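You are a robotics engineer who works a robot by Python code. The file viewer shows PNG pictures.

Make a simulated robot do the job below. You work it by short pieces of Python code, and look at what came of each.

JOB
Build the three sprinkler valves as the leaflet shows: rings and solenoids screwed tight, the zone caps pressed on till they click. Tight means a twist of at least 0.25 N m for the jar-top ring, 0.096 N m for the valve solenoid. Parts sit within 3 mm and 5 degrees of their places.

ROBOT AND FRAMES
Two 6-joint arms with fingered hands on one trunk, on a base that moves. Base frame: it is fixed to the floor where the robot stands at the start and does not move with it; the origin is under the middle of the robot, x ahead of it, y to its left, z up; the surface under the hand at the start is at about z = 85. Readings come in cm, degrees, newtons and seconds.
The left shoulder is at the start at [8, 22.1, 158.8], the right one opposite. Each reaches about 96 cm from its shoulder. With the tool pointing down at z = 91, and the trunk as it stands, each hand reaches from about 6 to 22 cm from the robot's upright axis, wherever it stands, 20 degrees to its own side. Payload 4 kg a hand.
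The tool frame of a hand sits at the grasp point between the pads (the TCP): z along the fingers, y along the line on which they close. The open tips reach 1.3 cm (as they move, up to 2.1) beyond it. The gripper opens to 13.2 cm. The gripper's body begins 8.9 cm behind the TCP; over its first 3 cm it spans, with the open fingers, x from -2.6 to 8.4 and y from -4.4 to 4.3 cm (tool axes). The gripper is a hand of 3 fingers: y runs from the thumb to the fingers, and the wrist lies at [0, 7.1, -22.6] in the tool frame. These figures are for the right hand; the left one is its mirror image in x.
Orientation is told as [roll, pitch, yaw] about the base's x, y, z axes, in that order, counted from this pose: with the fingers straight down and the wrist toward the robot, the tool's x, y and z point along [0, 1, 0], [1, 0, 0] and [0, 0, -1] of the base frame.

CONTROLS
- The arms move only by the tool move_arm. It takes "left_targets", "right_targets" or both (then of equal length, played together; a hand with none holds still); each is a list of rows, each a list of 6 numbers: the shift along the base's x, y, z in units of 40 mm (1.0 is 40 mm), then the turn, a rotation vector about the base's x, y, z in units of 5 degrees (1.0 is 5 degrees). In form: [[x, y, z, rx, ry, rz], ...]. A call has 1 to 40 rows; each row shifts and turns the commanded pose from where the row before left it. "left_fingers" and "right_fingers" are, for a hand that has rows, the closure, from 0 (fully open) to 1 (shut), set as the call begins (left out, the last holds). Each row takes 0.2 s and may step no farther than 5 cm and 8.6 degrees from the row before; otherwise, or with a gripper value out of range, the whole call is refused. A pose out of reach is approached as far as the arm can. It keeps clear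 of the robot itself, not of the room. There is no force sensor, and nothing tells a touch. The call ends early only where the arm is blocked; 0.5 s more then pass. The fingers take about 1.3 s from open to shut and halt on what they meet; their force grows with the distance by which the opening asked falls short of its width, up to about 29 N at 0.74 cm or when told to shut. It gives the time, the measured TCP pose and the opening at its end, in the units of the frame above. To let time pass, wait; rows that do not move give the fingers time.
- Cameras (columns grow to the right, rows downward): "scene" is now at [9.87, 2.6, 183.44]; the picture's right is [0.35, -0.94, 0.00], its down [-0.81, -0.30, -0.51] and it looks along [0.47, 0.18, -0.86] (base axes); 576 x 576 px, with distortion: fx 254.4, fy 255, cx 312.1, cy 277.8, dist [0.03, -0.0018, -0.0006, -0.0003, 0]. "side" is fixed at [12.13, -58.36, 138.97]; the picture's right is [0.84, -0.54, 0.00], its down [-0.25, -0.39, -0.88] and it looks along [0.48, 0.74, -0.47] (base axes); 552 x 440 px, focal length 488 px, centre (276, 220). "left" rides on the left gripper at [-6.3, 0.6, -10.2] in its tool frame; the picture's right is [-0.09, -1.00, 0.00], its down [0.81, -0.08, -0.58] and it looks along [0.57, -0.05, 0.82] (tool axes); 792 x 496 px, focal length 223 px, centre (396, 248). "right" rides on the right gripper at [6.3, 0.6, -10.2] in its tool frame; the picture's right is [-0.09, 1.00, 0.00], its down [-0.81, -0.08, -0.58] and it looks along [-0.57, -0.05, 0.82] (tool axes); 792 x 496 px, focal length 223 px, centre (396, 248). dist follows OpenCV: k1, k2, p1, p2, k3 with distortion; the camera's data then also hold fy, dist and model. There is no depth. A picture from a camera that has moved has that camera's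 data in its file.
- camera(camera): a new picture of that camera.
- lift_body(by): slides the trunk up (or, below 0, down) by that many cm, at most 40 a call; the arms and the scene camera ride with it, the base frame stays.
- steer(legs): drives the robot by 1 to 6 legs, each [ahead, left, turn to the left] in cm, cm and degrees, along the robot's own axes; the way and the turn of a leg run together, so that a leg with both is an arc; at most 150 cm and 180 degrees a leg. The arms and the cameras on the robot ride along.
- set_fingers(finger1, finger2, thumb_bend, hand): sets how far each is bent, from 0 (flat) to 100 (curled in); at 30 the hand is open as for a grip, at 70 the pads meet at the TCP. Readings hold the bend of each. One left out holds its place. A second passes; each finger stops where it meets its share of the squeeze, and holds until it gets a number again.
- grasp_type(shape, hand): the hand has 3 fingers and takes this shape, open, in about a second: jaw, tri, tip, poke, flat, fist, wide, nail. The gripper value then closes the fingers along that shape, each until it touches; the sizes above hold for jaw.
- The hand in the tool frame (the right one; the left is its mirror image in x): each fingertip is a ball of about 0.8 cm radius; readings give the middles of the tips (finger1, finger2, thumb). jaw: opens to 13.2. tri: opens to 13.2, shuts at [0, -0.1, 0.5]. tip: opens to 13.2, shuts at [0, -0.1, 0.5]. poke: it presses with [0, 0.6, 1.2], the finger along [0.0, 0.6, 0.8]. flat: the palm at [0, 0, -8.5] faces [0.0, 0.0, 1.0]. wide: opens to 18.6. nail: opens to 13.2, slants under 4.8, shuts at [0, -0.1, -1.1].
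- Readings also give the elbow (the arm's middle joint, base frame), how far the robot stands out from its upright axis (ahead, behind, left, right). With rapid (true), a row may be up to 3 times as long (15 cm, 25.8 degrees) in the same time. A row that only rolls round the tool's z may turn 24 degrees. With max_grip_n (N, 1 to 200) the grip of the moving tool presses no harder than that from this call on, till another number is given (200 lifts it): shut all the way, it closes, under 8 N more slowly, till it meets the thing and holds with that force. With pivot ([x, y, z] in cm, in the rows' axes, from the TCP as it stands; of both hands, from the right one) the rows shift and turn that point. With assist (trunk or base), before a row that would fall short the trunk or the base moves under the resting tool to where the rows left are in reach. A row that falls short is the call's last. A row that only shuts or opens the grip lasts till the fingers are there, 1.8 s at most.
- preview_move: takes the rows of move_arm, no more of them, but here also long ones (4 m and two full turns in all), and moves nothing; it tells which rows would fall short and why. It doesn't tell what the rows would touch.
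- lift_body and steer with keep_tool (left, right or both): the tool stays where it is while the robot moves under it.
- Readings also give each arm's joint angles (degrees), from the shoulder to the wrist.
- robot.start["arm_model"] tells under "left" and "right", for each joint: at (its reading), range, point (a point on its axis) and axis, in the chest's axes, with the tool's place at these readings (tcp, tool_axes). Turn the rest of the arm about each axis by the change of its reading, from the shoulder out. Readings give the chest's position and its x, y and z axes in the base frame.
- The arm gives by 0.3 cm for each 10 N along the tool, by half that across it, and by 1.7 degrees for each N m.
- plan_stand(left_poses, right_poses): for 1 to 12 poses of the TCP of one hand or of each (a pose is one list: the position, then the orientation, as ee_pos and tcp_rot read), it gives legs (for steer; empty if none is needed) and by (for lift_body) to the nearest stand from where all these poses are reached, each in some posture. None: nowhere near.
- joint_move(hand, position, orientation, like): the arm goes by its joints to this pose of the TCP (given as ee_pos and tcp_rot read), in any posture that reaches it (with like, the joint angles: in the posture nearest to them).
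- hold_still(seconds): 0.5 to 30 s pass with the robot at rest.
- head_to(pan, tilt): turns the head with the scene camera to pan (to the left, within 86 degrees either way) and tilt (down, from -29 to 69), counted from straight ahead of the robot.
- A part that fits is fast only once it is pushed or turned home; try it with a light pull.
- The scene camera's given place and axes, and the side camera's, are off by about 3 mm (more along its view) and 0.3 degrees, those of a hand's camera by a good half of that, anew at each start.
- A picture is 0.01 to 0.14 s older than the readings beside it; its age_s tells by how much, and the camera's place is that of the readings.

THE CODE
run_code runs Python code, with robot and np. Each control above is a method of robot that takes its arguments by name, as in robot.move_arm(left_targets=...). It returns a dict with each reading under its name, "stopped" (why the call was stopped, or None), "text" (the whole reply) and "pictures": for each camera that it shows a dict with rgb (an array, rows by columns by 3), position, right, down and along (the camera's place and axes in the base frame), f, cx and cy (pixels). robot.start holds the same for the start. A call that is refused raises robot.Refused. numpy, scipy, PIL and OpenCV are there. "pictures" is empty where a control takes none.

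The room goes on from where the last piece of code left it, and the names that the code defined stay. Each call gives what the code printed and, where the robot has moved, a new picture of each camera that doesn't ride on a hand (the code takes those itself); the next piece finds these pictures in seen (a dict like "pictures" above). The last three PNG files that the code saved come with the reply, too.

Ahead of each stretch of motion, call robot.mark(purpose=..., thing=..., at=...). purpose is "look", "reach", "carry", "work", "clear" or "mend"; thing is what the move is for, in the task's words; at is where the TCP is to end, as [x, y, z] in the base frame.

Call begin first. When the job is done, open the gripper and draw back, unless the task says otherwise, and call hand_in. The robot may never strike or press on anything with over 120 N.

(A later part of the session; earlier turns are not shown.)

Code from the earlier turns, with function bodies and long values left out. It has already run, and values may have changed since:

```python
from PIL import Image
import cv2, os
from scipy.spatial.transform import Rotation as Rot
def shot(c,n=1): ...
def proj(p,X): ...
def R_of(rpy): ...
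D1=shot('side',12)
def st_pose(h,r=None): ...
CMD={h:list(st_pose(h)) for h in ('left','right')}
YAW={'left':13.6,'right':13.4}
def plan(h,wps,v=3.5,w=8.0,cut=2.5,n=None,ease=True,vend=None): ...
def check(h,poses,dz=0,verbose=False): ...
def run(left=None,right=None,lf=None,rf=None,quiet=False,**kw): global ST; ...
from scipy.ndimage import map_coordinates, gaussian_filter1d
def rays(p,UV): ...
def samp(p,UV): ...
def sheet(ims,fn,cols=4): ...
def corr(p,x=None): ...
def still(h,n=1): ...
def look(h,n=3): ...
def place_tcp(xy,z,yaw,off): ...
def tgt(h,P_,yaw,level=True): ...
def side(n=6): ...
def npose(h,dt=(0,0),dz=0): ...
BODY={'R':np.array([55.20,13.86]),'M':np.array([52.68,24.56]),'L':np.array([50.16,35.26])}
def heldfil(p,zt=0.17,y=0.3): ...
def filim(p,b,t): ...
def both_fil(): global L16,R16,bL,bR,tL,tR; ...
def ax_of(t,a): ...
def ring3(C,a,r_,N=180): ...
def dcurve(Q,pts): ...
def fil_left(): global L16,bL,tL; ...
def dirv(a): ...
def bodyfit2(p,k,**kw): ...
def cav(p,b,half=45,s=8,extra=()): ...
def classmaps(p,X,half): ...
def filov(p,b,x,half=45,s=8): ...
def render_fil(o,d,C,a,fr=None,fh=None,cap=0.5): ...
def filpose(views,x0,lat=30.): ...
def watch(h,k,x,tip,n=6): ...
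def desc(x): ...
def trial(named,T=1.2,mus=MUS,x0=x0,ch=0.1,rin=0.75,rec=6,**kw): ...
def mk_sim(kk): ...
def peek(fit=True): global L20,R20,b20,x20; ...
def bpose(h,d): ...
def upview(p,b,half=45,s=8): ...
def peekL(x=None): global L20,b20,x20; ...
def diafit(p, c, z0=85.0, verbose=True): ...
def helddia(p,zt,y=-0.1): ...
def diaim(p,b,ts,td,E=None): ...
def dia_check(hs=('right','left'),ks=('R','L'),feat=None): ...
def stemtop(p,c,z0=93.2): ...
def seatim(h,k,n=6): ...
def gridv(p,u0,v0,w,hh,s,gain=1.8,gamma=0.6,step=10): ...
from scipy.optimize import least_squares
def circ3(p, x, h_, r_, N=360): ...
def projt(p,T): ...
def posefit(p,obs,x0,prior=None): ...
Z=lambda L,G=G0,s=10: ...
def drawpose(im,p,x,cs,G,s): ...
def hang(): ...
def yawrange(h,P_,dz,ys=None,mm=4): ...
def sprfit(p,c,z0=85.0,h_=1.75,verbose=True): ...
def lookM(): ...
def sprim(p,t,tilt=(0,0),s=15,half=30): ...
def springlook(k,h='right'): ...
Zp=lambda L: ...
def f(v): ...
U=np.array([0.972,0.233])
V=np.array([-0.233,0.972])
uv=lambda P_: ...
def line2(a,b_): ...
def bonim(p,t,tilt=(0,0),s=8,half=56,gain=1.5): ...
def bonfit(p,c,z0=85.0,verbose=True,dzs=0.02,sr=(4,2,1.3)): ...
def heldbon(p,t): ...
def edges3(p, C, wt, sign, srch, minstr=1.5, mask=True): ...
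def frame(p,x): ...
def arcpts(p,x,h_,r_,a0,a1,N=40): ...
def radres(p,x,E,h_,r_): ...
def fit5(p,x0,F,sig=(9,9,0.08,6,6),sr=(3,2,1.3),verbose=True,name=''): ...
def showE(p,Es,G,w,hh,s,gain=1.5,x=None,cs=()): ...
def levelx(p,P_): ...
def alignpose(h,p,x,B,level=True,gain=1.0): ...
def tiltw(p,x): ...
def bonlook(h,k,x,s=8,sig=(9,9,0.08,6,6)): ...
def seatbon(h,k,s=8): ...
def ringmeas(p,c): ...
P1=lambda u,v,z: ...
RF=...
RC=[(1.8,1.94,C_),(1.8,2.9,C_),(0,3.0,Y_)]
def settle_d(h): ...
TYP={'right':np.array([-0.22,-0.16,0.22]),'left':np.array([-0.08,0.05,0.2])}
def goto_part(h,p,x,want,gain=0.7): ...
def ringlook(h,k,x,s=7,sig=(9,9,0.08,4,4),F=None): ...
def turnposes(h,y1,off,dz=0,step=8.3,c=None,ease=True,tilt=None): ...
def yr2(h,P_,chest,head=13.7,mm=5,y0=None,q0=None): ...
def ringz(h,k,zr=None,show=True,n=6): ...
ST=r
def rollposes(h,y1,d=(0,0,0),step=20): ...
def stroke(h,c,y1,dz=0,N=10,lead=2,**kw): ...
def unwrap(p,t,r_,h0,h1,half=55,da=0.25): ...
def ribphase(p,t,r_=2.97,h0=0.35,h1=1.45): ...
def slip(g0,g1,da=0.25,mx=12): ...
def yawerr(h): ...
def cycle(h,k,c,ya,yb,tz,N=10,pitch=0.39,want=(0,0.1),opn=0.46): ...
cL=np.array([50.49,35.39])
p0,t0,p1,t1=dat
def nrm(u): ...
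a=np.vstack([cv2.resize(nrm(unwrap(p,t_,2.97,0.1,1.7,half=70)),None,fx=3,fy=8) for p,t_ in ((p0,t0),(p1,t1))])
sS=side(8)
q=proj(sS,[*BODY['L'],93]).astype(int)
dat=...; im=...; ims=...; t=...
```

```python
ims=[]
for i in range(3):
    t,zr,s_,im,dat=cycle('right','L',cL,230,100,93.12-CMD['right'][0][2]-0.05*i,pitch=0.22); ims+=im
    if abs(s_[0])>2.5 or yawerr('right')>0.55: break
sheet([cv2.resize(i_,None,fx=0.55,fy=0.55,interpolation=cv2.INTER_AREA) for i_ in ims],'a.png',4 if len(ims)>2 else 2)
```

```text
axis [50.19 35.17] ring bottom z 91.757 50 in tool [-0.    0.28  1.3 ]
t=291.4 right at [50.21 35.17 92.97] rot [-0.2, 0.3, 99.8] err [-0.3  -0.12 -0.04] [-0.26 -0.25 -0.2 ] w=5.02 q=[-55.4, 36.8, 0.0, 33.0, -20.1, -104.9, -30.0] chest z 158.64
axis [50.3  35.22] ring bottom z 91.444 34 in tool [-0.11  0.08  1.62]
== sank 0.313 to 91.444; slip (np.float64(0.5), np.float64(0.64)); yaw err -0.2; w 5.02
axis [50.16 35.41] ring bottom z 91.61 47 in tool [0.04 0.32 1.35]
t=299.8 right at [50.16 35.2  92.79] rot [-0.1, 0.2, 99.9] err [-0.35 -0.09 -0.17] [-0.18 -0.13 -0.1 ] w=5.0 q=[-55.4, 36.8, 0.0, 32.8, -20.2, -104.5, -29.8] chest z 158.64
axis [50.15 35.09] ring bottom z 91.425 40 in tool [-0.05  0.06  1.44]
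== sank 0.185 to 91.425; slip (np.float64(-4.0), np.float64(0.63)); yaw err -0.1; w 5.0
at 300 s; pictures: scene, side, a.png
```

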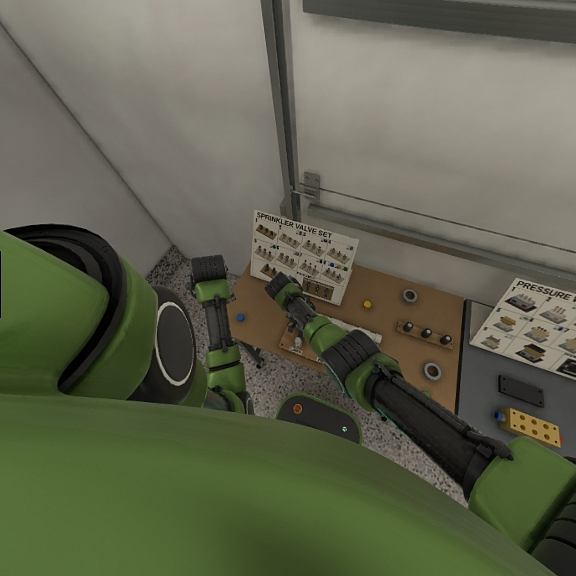

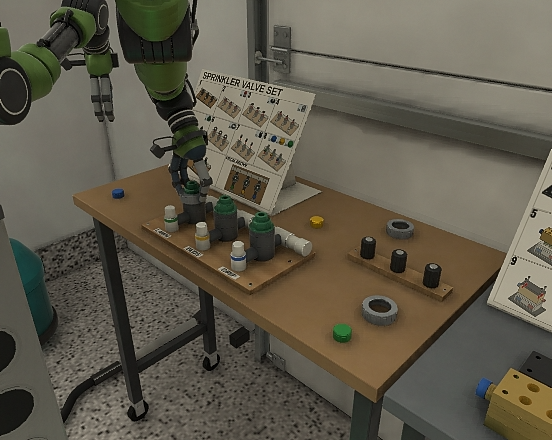

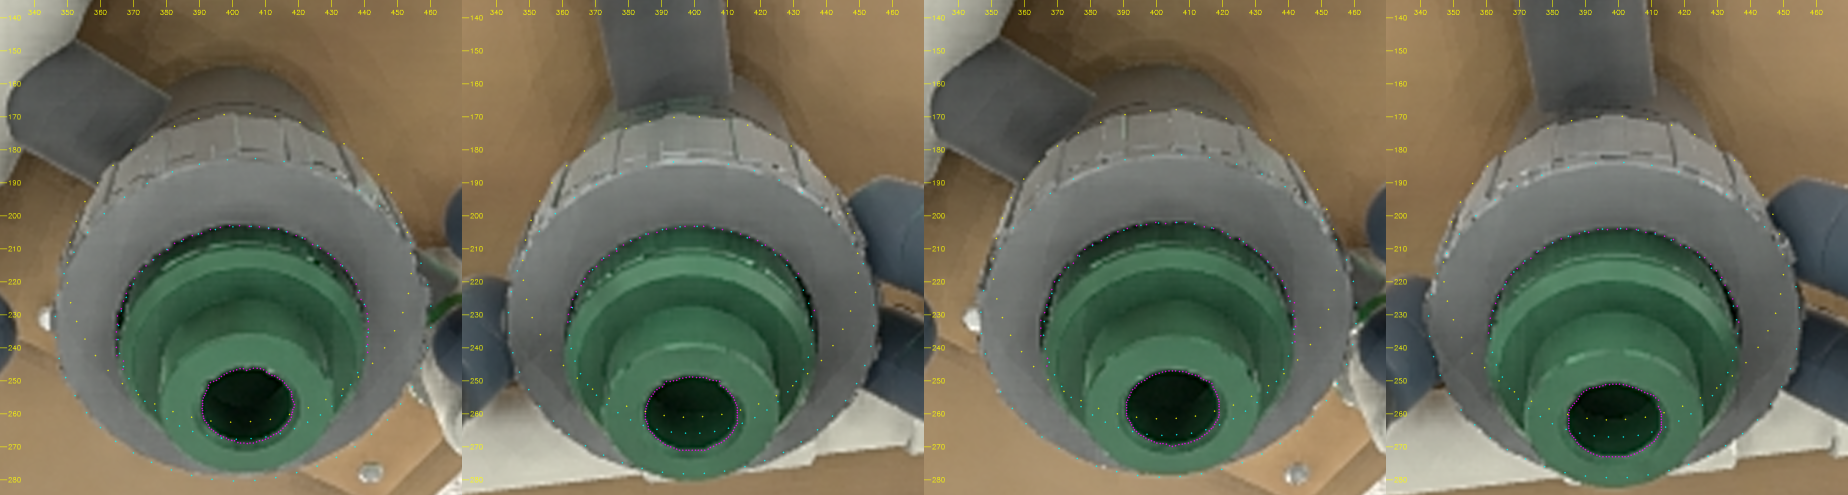

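```python
def ribview(dat,r_=2.97,h0=0.1,h1=1.7,fn='a.png'):
    p0,t0,p1,t1=dat
    Image.fromarray(np.vstack([cv2.resize(nrm(unwrap(p,t_,r_,h0,h1,half=60)),None,fx=3,fy=8) for p,t_ in ((p0,t0),(p1,t1))])).save(fn)
ribview(dat); sheet([im[0],im[1]],'b.png',2); print(ST['right_fingertips'])
```

```text
[[1.24, 3.22, 0.5], [-1.25, 3.3, 0.48], [-0.03, -3.33, 0.4]]
at 300 s; pictures: a.png, b.png
```

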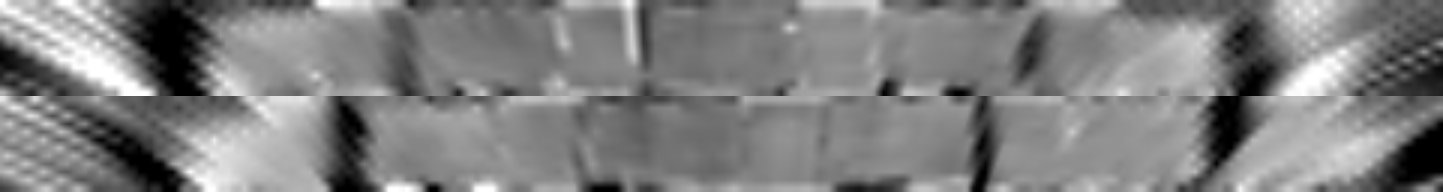

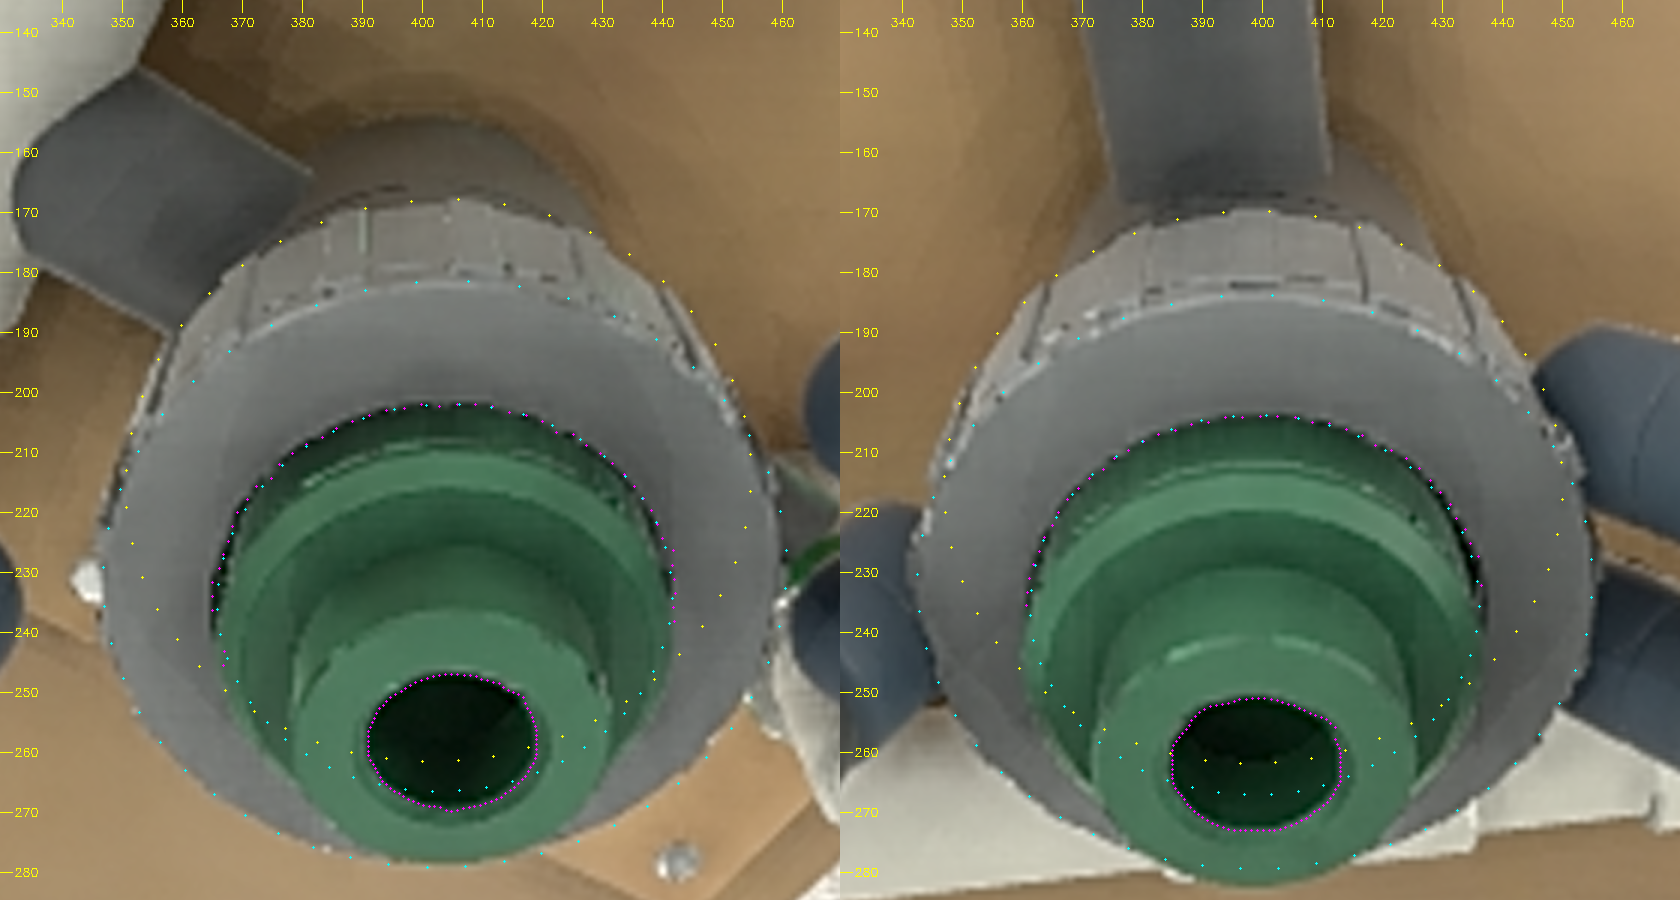

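```python
def campose_diff(pa,pb,zp=86.0,verbose=True):
    """small motion of the hand between two pictures, from the still background"""
    ga=cv2.cvtColor(np.clip(pa['fl']*1.5,0,255).astype(np.uint8),cv2.COLOR_RGB2GRAY); gb=cv2.cvtColor(np.clip(pb['fl']*1.5*pa['fl'].mean()/pb['fl'].mean(),0,255).astype(np.uint8),cv2.COLOR_RGB2GRAY)
    m=np.full(ga.shape,255,np.uint8); m[395:]=0; m[150:,170:660]=0
    pts=cv2.goodFeaturesToTrack(ga,400,0.01,7,mask=m); q,st,_=cv2.calcOpticalFlowPyrLK(ga,gb,pts,None,winSize=(17,17),maxLevel=2,criteria=(3,50,0.003))
    a=pts[st[:,0]==1,0].astype(float); b_=q[st[:,0]==1,0].astype(float); d=rays(pa,a); o=np.array(pa['position'])
    tt=np.where(d[:,2]<-0.05,(zp-o[2])/np.minimum(d[:,2],-0.05),60); X=o+tt[:,None]*d
    uu=X[:,:2]@U; vv=X[:,:2]@V; off=(uu<43.5)|(vv>70)|(vv<-35); tt=np.where(off&(d[:,2]<-0.05),-o[2]/np.minimum(d[:,2],-0.05),np.minimum(tt,45)); X=o+tt[:,None]*d
    def f(v):
        Y=pa['tcp']+Rot.from_rotvec(-np.radians(v[:3])).apply(X-pa['tcp']-v[3:]); return (proj(pa,Y)-b_).ravel()
    s=least_squares(f,np.zeros(6),loss='soft_l1',f_scale=0.15)
    if verbose: print('hand turned',s.x[:3].round(3),'moved',s.x[3:].round(3),len(a),'pts, med res',np.median(np.abs(s.fun)).round(3))
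    return s.x
pa=look('right',6)
run(right=still('right',2),rf=0.46)
pb=look('right',6); campose_diff(pa,pb)
p_,t,zr,im0=ringz('right','L'); print(slip(ribphase(dat[2],dat[3]),ribphase(p_,t)))
Image.fromarray(pb['rgb']).save('a.png')
```

```text
t=301.2 right at [50.19 35.35 92.82] rot [-0.2, 0.0, 99.8] err [-0.32  0.06 -0.14] [ 0.03 -0.2  -0.2 ] w=7.06 q=[-55.4, 37.0, 0.0, 32.4, -20.0, -104.2, -29.6] chest z 158.64
hand turned [ 0.13  0.17 -0.19] moved [ 0.04  0.14 -0.08] 242 pts, med res 0.182
axis [50.26 35.27] ring bottom z 91.433 42 in tool [ 0.01 -0.06  1.31]
(np.float64(-0.25), np.float64(0.83))
at 301 s; pictures: scene, side, a.png
```

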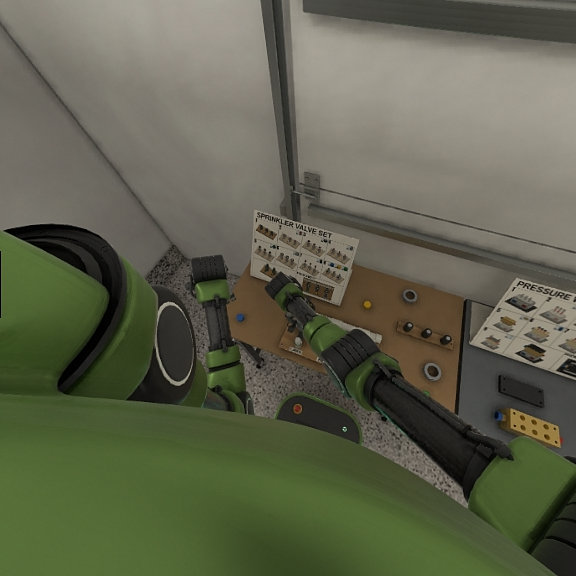

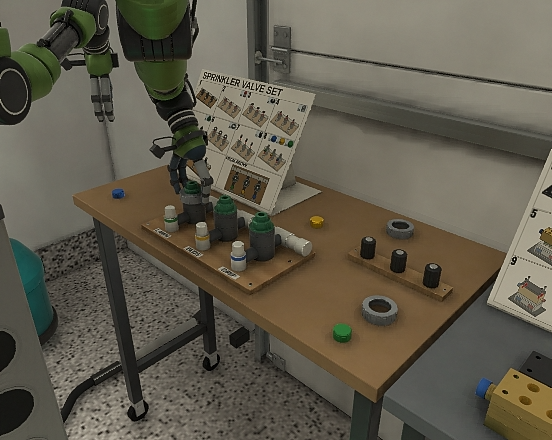

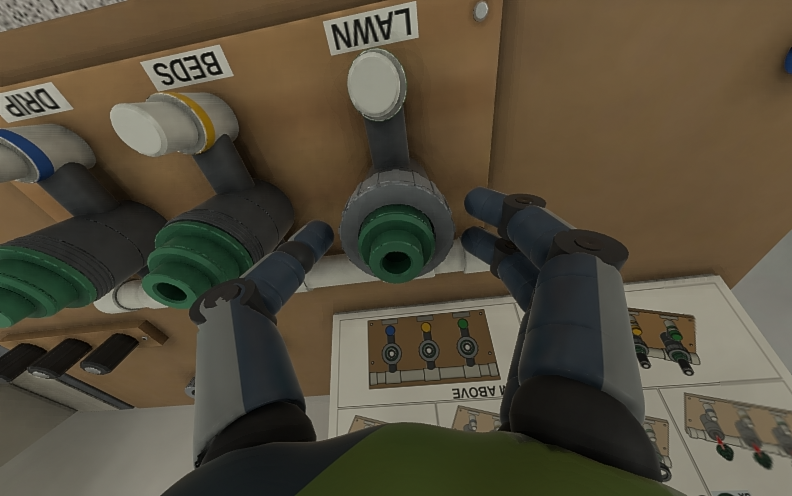

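```python
def windback(h,c,ya,z,want=(0,0.1),opn=None):
    P_=np.r_[np.array(c)-(R_of([0,0,ya])@np.r_[want,0])[:2],z]
    kw={} if opn is None else {('rf' if h=='right' else 'lf'):opn}
    run(**{h:(still(h,1) if opn else [])+rollposes(h,ya,P_-CMD[h][0])},quiet=True,**kw)
def steps(h,k,c,n,da=15,N=12,dat=None,pitch=0.33,stop=6):
    p0,t0,z0,im0=ringz(h,k); g=ribphase(p0,t0); lag=0; ims=[nrm(unwrap(p0,t0,2.97,0.1,1.7,half=60))]
    for i in range(n):
        stroke(h,c,YAW[h]-da,dz=-pitch*da/360,N=N,lead=1 if (i==0 and ST[h+'_gripper_width']>5.6) else 0,quiet=True)
        p1,t1,z1,im1=ringz(h,k,n=4); g1=ribphase(p1,t1); s_=slip(g,g1); s0=s_[0]-20 if s_[0]>3 else s_[0]; g=g1; lag+=s0; ims.append(nrm(unwrap(p1,t1,2.97,0.1,1.7,half=60)))
        print(f'-- yaw {YAW[h]:.0f} slip {s_} total lag {lag} yaw err {yawerr(h)} w {ST[h+"_gripper_width"]}')
        if s0<-stop or yawerr(h)>0.8: break
    Image.fromarray(np.vstack([cv2.resize(u,None,fx=3,fy=6) for u in ims])).save('a.png'); return p1,t1
windback('right',cL,215,93.0)
p1,t1=steps('right','L',cL,6)
```

```text
axis [50.07 35.28] ring bottom z 91.472 44 in tool [0.09 0.4  1.41]
axis [50.23 35.21] ring bottom z 91.549 46 in tool [0.16 0.22 1.26]
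-- yaw 200 slip (np.float64(-7.5), np.float64(0.79)) total lag -7.5 yaw err 0.5 w 5.02
at 306 s; pictures: scene, side, a.png
```

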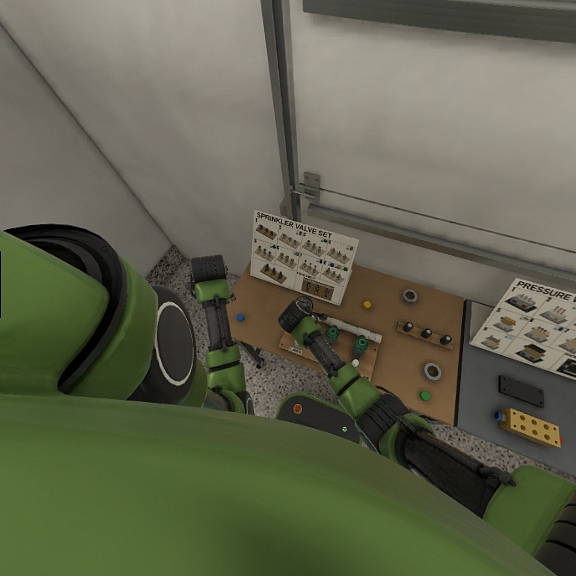

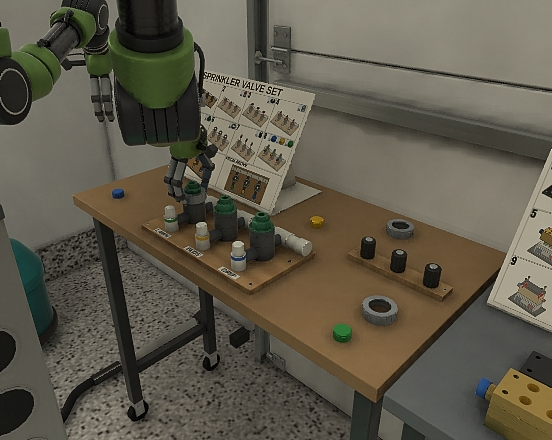

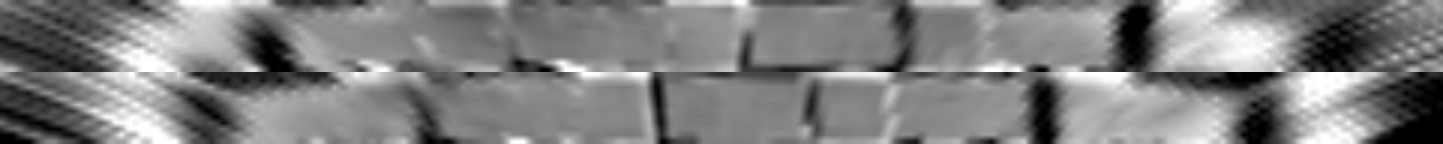

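```python
p1,t1=steps('right','L',cL,1,da=15,N=22); print(ST['right_fingertips'],ST['right_joint angles'])
```

```text
axis [50.23 35.21] ring bottom z 91.547 47 in tool [0.16 0.22 1.27]
axis [50.21 35.19] ring bottom z 91.559 47 in tool [0.5  0.2  1.25]
-- yaw 185 slip (np.float64(-8.75), np.float64(0.75)) total lag -8.75 yaw err 1.3 w 4.94
[[1.17, 3.39, 0.5], [-1.19, 3.24, 0.44], [0.01, -3.24, 0.38]] [-58.6, 16.0, 0.0, 66.7, -38.7, -69.1, -104.3]
at 307 s; pictures: scene, side, a.png
```

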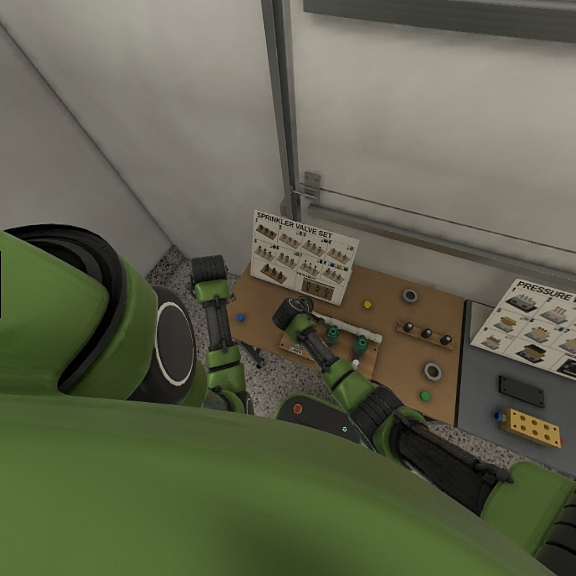

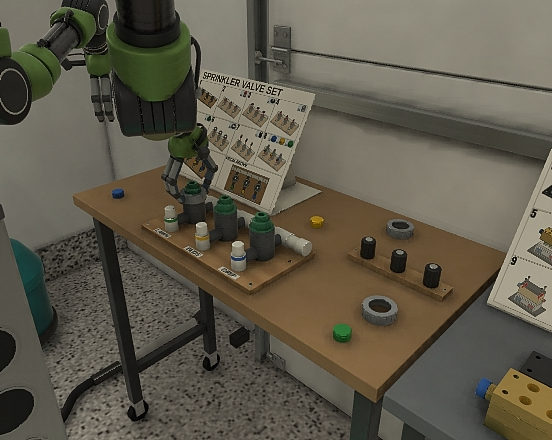

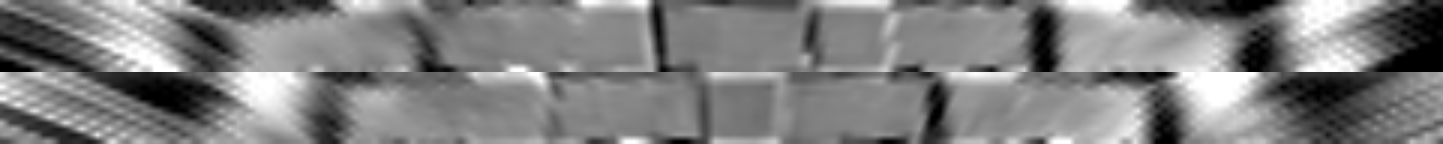

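```python
robot.mark(purpose='clear',thing='left jar-top ring',at=[50.3,35.3,98.0])
pa=look('right',6)
run(right=still('right',2),rf=0.43)
pb=look('right',6); campose_diff(pa,pb)
p_,t,zr,im0=ringz('right','L'); print(slip(ribphase(p1,t1),ribphase(p_,t)))
robot.mark(purpose='reach',thing='second jar-top ring',at=[63.2,-11.5,86.7])
pr=plan('right',[bpose('right',(0,0,5.2)),tgt('right',(54,20,99),180),tgt('right',(61,-4,96.5),158),tgt('right',(63.0,-11,92.5),152),tgt('right',(63.2,-11.5,90.0),152)],v=3.6,cut=1.8)
print(len(pr),check('right',pr))
run(right=pr+[pr[-1]]*2,rf=0.4)
pR=look('right',8); x1,E1=fit5(pR,levelx(pR,[63.2,-11.5,85]),RF,sig=(9,9,0.05,.1,.1),sr=(10,6,3,2,1.3),name='ring'); pR_RC=pR
sheet([showE(pR,E1,(330,130),135,135,6,x=x1,cs=RC)],'a.png',1); Image.fromarray(pR['rgb']).save('b.png')
```

```text
t=308.6 right at [50.26 35.39 92.92] rot [0.4, -0.2, -175.3] err [-0.33 -0.01 -0.05] [-0.42  0.17 -0.3 ] w=7.47 q=[-58.6, 16.2, 0.0, 66.4, -39.1, -70.2, -103.2] chest z 158.68
hand turned [-0.34 -0.09 -1.47] moved [ 0.13 -0.31 -0.06] 392 pts, med res 0.082
axis [50.07 35.16] ring bottom z 91.616 47 in tool [0.22 0.16 1.14]
(np.float64(-2.0), np.float64(0.86))
17 ((np.float64(35.2), 15, array([   9.,  -13.,   97.,  -26.,  -52., -137.])), array([   9.,  -13.,   94.,  -26.,  -50., -136.]))
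t=312.6 right at [ 63.27 -11.66  90.24] rot [-0.5, -0.3, 151.7] err [-0.3  -0.16  0.02] [ 0.16  0.19 -0.3 ] w=7.77 q=[9.6, -13.4, 0.0, 95.5, -26.0, -49.8, -136.4] chest z 158.73
ring pose [0.384, 0.065, 5.182, -0.614, 0.282] [(37, 0.013), (35, -0.003), (30, -0.016), (17, 0.07)]
at 313 s; pictures: scene, side, a.png, b.png
```

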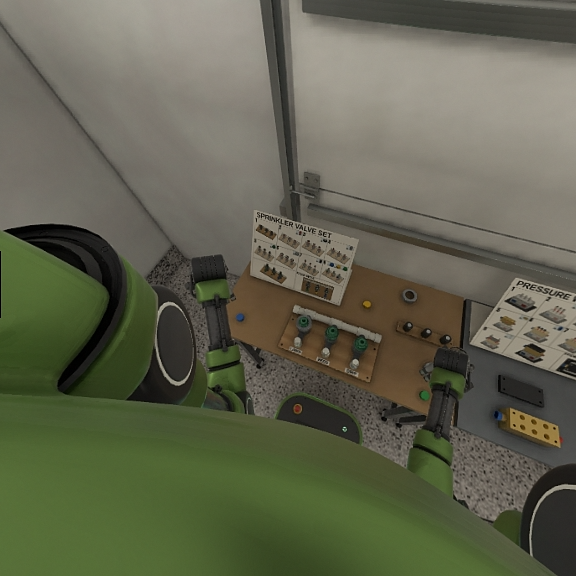

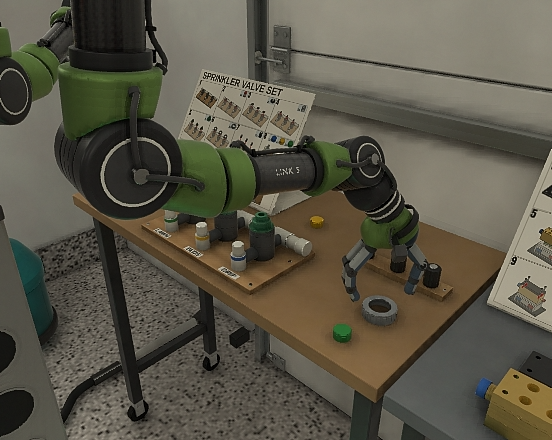

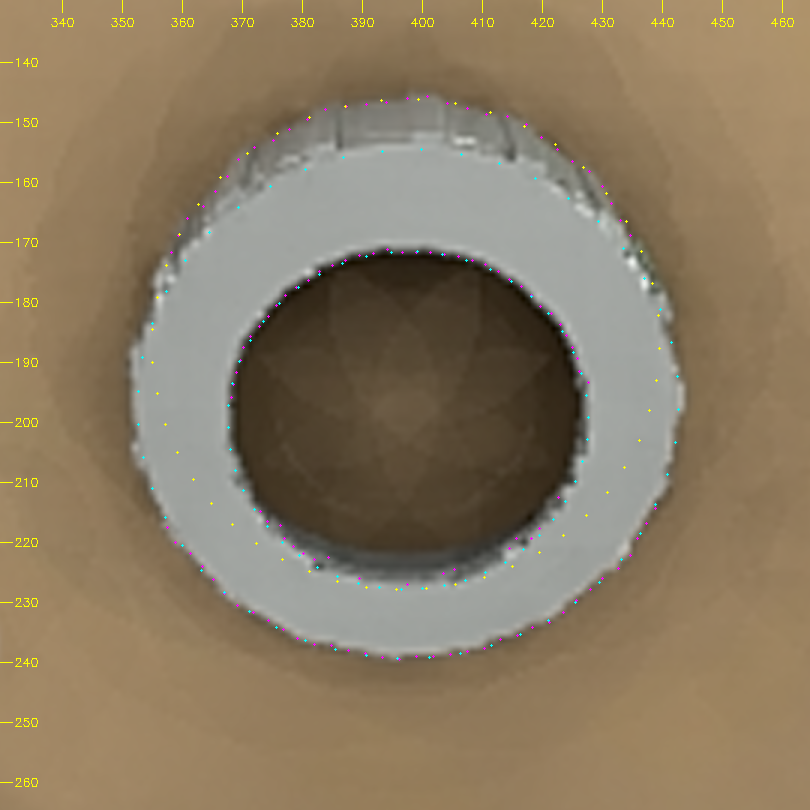

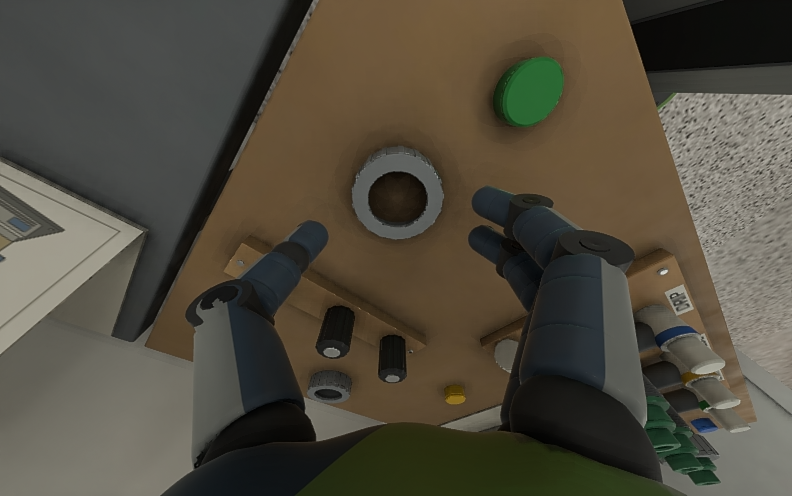

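```python
def pickring(c,x1):
    global pR
    d=goto_part('right',pR,x1,(0,0.08,1.7)); print(d)
    pr=plan('right',[bpose('right',(d[0],d[1],-1.3)),bpose('right',d)],v=0.9,cut=0.4)
    run(right=pr+[pr[-1]],rf=0.45)
    pR=look('right',4); x1,E1=fit5(pR,levelx(pR,[*c,85]),RF,sig=(9,9,0.05,.1,.1),sr=(6,3,2,1.3),name='ring')
    assert abs(x1[0])<0.35 and abs(x1[1]-0.1)<0.4 and 1.45<x1[2]<1.95
    run(right=still('right',4),rf=1.0,max_grip_n=6)
    pR=look('right',6); x1,E1=fit5(pR,x1,RF,name='held'); print(ST['right_fingertips']); assert np.abs(x1[3:]).max()<4
    return x1
x1=pickring(frame(pR,x1)[0][:2],x1)
robot.mark(purpose='carry',thing='jar-top ring onto the right valve',at=[55.3,13.9,95.4])
BODY['R']=np.array([55.23,13.84]); Y0=208
Pt=place_tcp(BODY['R'],95.45,Y0,x1[:2])
pr=plan('right',[bpose('right',(-0.2,0.3,4.5)),tgt('right',(60,-2,97),172),tgt('right',(Pt[0]+0.2,Pt[1]-0.5,98.7),Y0),tgt('right',Pt,Y0)],v=3.3,cut=1.3)
print(len(pr),check('right',pr))
run(right=pr+[pr[-1]]*3)
pR,b,x1,im=ringlook('right','R',x1); sheet([im],'a.png',1)
```

```text
[-0.22 -0.3  -3.63]
t=314.2 right at [ 63.1  -11.94  86.61] rot [-0.6, -0.2, 151.6] err [-0.25 -0.14  0.02] [ 0.2   0.06 -0.4 ] w=7.23 q=[10.2, -12.0, 0.0, 88.0, -28.3, -44.1, -133.1] chest z 158.72
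ring pose [-0.017, 0.042, 1.554, -0.534, 0.181] [(37, 0.003), (35, -0.004), (28, -0.016), (26, 0.004)]
t=316.1 right at [ 63.1  -11.93  86.61] rot [-0.6, -0.2, 151.6] err [-0.25 -0.13  0.02] [ 0.2   0.06 -0.4 ] w=5.16 q=[10.2, -12.0, 0.0, 88.0, -28.3, -44.1, -133.1] chest z 158.72
held pose [-0.019, 0.116, 1.541, -0.262, 0.756] [(37, 0.001), (32, -0.002), (30, -0.01), (25, 0.005)]
[[1.16, 3.42, 0.5], [-1.19, 3.36, 0.53], [0.04, -3.37, 0.43]]
12 ((np.float64(12.8), 9, array([ -30.,  -14.,  110.,  -13.,  -58., -159.])), array([ -32.,  -13.,  104.,  -14.,  -53., -158.]))
t=319.2 right at [55.22 13.83 95.33] rot [0.4, -0.2, -152.2] err [-0.23 -0.06 -0.18] [-0.32  0.05 -0.2 ] w=5.11 q=[-32.5, -13.6, 0.0, 104.3, -14.8, -53.3, -157.0] chest z 158.72
ring pose [-0.026, 0.11, 1.539, -0.207, 0.715] [(37, -0.0), (32, 0.005), (22, -0.006), (30, -0.013)]
body [55.131, 13.8] dz 0.0 [(39, 0.0)] in tool [-0.039, -0.099, 2.855]
ring bottom [54.95 13.7  93.82] body-ring [0.18 0.1 ] bonnet-ring [0.1 0.2] tilt [-0.6  0.1]
at 319 s; pictures: scene, side, a.png
```

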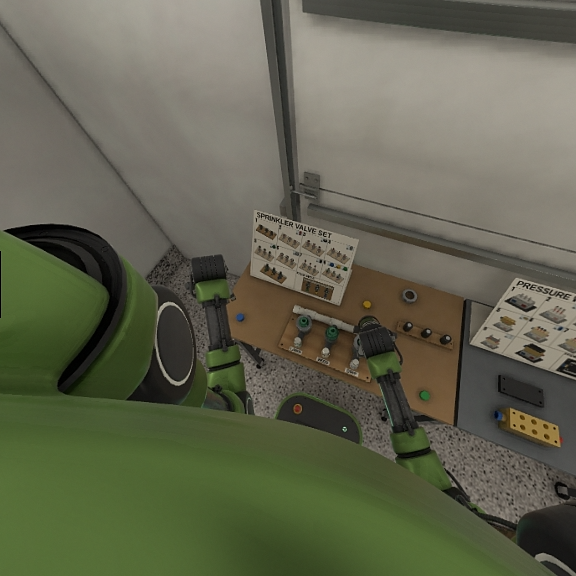

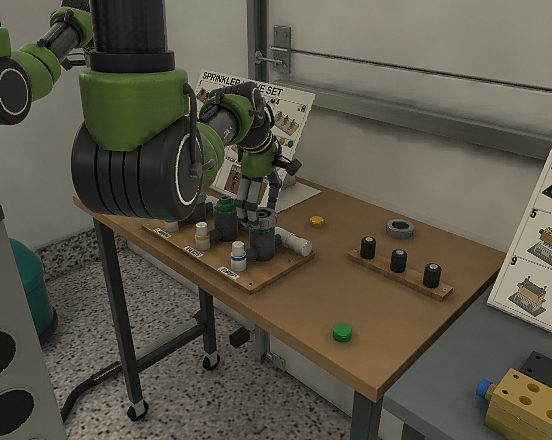

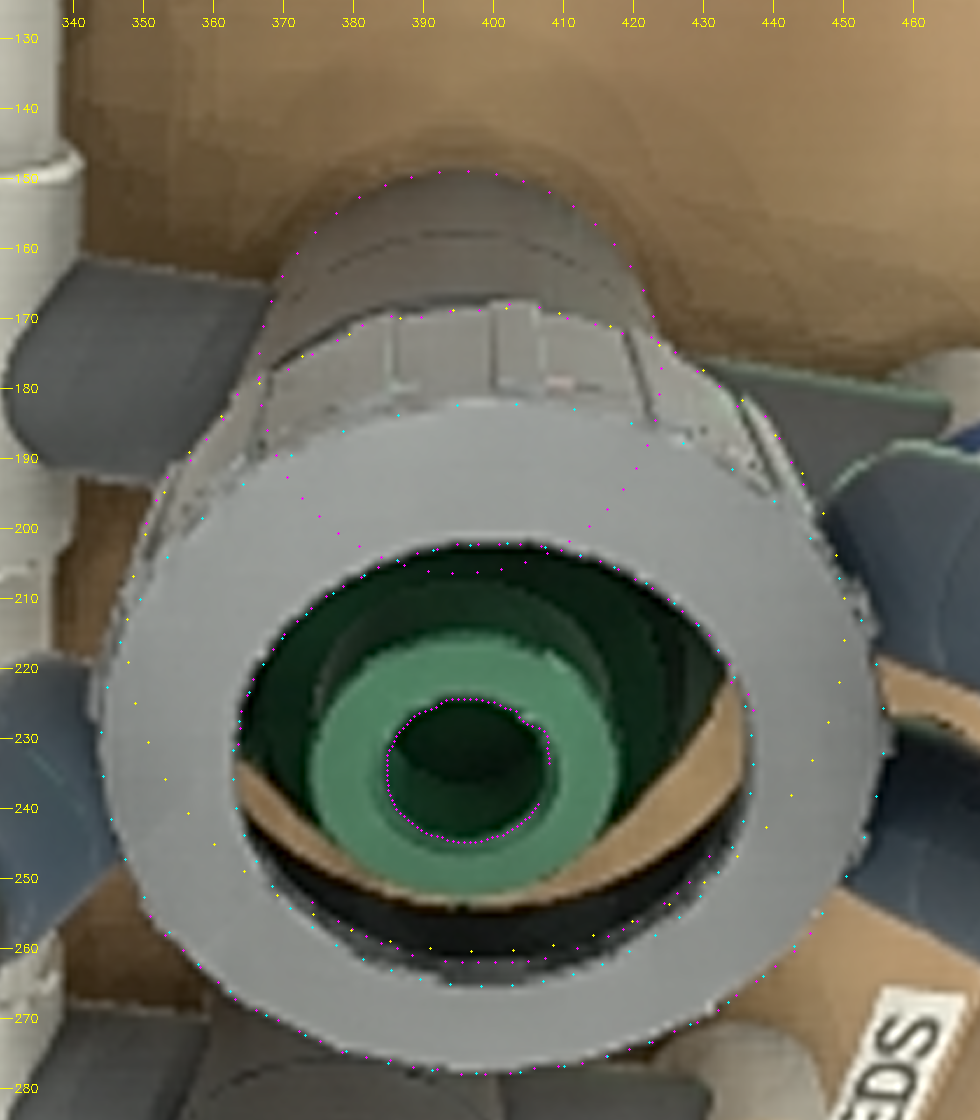

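```python
TYP['right']=np.array([-0.24,-0.12,0.05])
d=np.r_[(b['c']+b['cb'])/2-frame(pR,x1)[0][:2],93.0-frame(pR,x1)[0][2]]-0.6*settle_d('right'); print(d)
pr=plan('right',[bpose('right',d)],v=0.3)
run(right=pr+[pr[-1]]*2)
pR,b,x1,im=ringlook('right','R',x1); sheet([im],'a.png',1)
```

```text
[ 0.14  0.19 -0.95]
t=320.7 right at [55.27 14.09 94.62] rot [0.4, -0.2, -152.2] err [-0.32  0.02  0.07] [-0.32  0.05 -0.2 ] w=5.11 q=[-32.7, -13.0, 0.0, 102.4, -15.2, -52.1, -156.3] chest z 158.72
ring pose [-0.031, 0.109, 1.542, 0.002, 0.69] [(37, -0.001), (32, -0.002), (19, 0.004), (30, -0.013)]
body [55.128, 13.849] dz -0.0 [(36, -0.001)] in tool [0.139, 0.196, 2.015]
ring bottom [55.13 14.04 92.97] body-ring [ 0.   -0.19] bonnet-ring [-0.07 -0.08] tilt [-0.6  0.1]
at 321 s; pictures: scene, side, a.png
```

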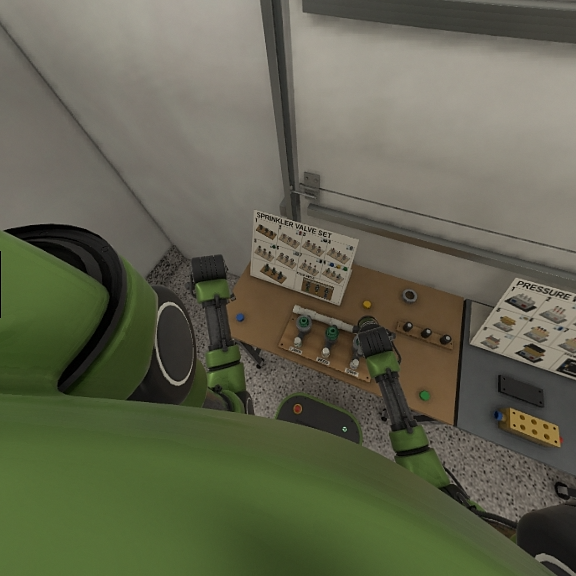

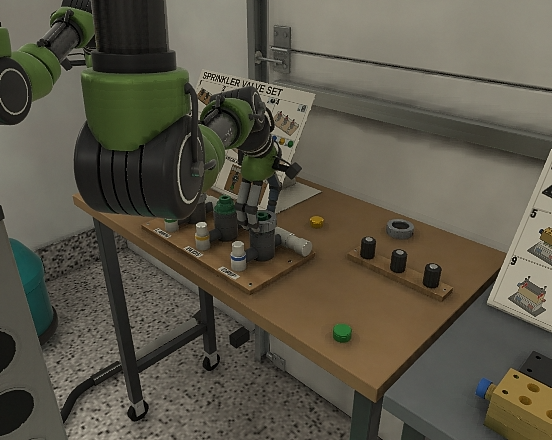

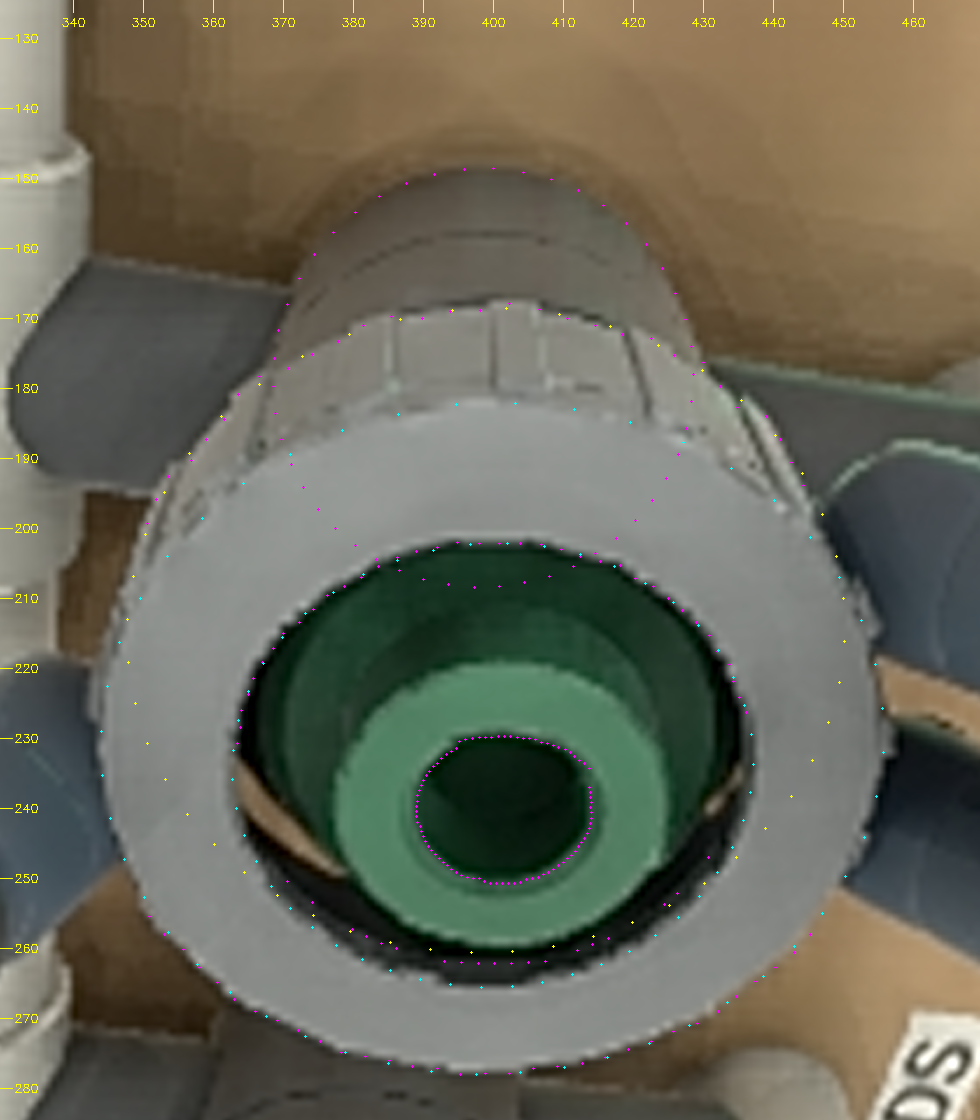

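```python
pr=plan('right',[bpose('right',(-0.04,-0.10,-0.08)),bpose('right',(-0.04,-0.10,-1.0))],v=0.18,cut=0.02)
run(right=pr+[pr[-1]])
pR,b,x1,im=ringlook('right','R',x1,sig=(9,9,0.1,4,4)); pR,t,zr,im2=ringz('right','R'); sheet([im],'a.png',1); print(ST['right_fingertips'])
```

```text
t=322.7 right at [55.37 13.91 93.56] rot [0.3, -0.2, -152.2] err [-0.18 -0.06  0.01] [-0.23  0.09 -0.2 ] w=5.1 q=[-32.4, -12.9, 0.0, 100.9, -15.3, -50.7, -156.1] chest z 158.73
ring pose [-0.026, 0.149, 1.342, 0.638, 0.558] [(37, 0.001), (33, 0.007), (9, -0.023), (28, -0.015)]
body [55.19, 13.769] dz 0.0 [(40, -0.001)] in tool [0.079, 0.162, 1.16]
ring bottom [55.15 13.87 92.32] body-ring [ 0.04 -0.1 ] bonnet-ring [-0.03 -0.  ] tilt [-0.2 -0.5]
axis [55.12 13.86] ring bottom z 92.273 50 in tool [-0.03  0.18  1.39]
[[1.16, 3.42, 0.5], [-1.19, 3.36, 0.53], [0.04, -3.37, 0.43]]
at 323 s; pictures: scene, side, a.png
```

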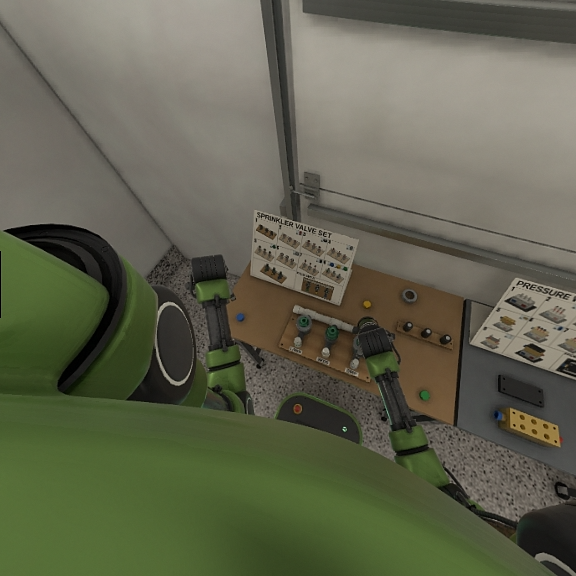

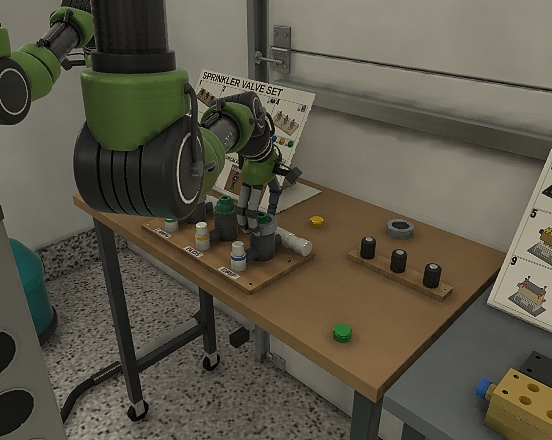

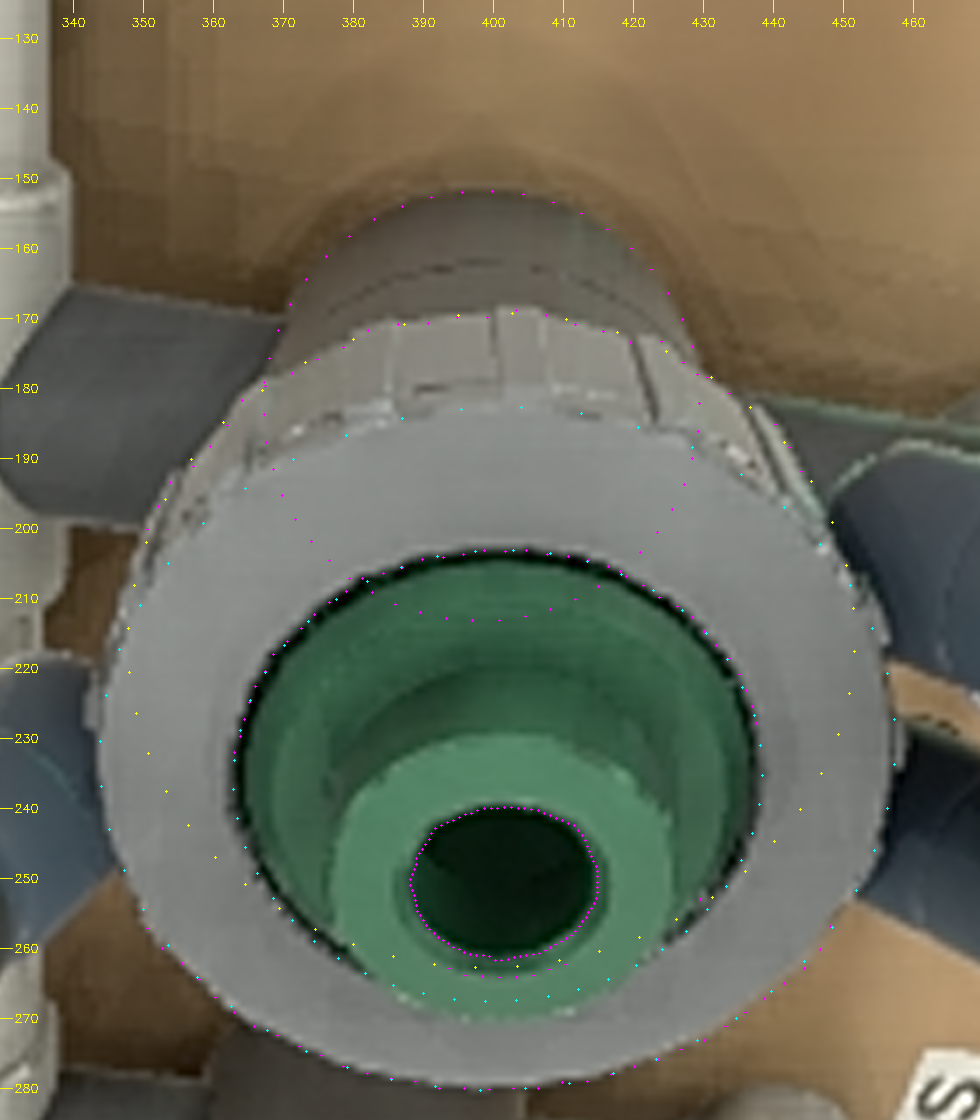

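```python
robot.mark(purpose='work',thing='screw the right jar-top ring',at=[55.3,13.9,93.0])
cR_=(CMD['right'][0]+CMD['right'][1]@np.r_[-0.03,0.16,0])[:2]; print(cR_)
g0=ribphase(pR,t)
stroke('right',cR_,112,dz=-0.05,N=8,lead=0)
p1,t,zr,im=ringz('right','R'); print(slip(g0,ribphase(p1,t)),ST["right joints allow a turn about the tool's z of"])
def rollstroke(h,y1,N,step=14):
    p0=CMD[h][0]; y0=YAW[h]; n=int(np.ceil(abs(y1-y0)/step+1.0)); wt=np.ones(n); wt[0]=0.55; wt[-1]=0.45
    ps=still(h,1)+[np.array([*p0,y0+f*(y1-y0),0,0]) for f in np.cumsum(wt)/wt.sum()]; w_=check(h,ps)[0]; assert w_[0]>3,w_
    return run(**{h:ps,('rf' if h=='right' else 'lf'):1.0},max_grip_n=N,quiet=True)
def cyc2(h,k,c,ya,yb,z,N=10,opn=0.46,meas=None,ph=None):
    meas=meas or ringz; ph=ph or ribphase
    windback(h,c,ya,z,want=(0,0.02),opn=opn)
    p0,t0,z0,im0=meas(h,k,n=3); assert np.abs(t0[:2]).max()<0.5 and not ST['stopped']
    rollstroke(h,yb,N)
    p1,t1,z1,im1=meas(h,k,n=3); s_=slip(ph(p0,t0),ph(p1,t1))
    print(f'== t={ST["time_s"]} z {z0:.3f} -> {z1:.3f}; slip {s_}; yaw err {yawerr(h)}; w {ST[h+"_gripper_width"]} q {ST[h+"_joint angles"]}'); return t1,z0,s_,[im0,im1],(p0,t0,p1,t1)
ims=[im]
t,zr,s_,im,dat=cyc2('right','R',cR_,210,112,92.2+1.5-0.05); ims+=im
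sheet([cv2.resize(i_,None,fx=0.6,fy=0.6,interpolation=cv2.INTER_AREA) for i_ in ims],'a.png',3)
```

```text
[55.4  13.92]
t=325.6 right at [55.31 13.69 93.67] rot [-0.2, -0.1, 112.0] err [-0.12 -0.08  0.17] [ 0.17 -0.15 -0.  ] w=5.1 q=[-38.6, 1.4, 0.0, 86.6, -35.6, -106.9, -64.5] chest z 158.67
axis [55.18 13.9 ] ring bottom z 92.384 47 in tool [0.05 0.15 1.21]
(np.float64(-1.75), np.float64(0.51)) [10.0, -100.0]
axis [55.19 13.85] ring bottom z 92.112 42 in tool [-0.02  0.07  1.55]
axis [55.19 13.82] ring bottom z 92.34 49 in tool [0.13 0.08 1.15]
== t=332.0 z 92.112 -> 92.340; slip (np.float64(-2.25), np.float64(0.59)); yaw err 0.0; w 5.09 q [-38.7, 1.7, 0.0, 86.1, -35.5, -107.2, -64.5]
at 332 s; pictures: scene, side, a.png
```

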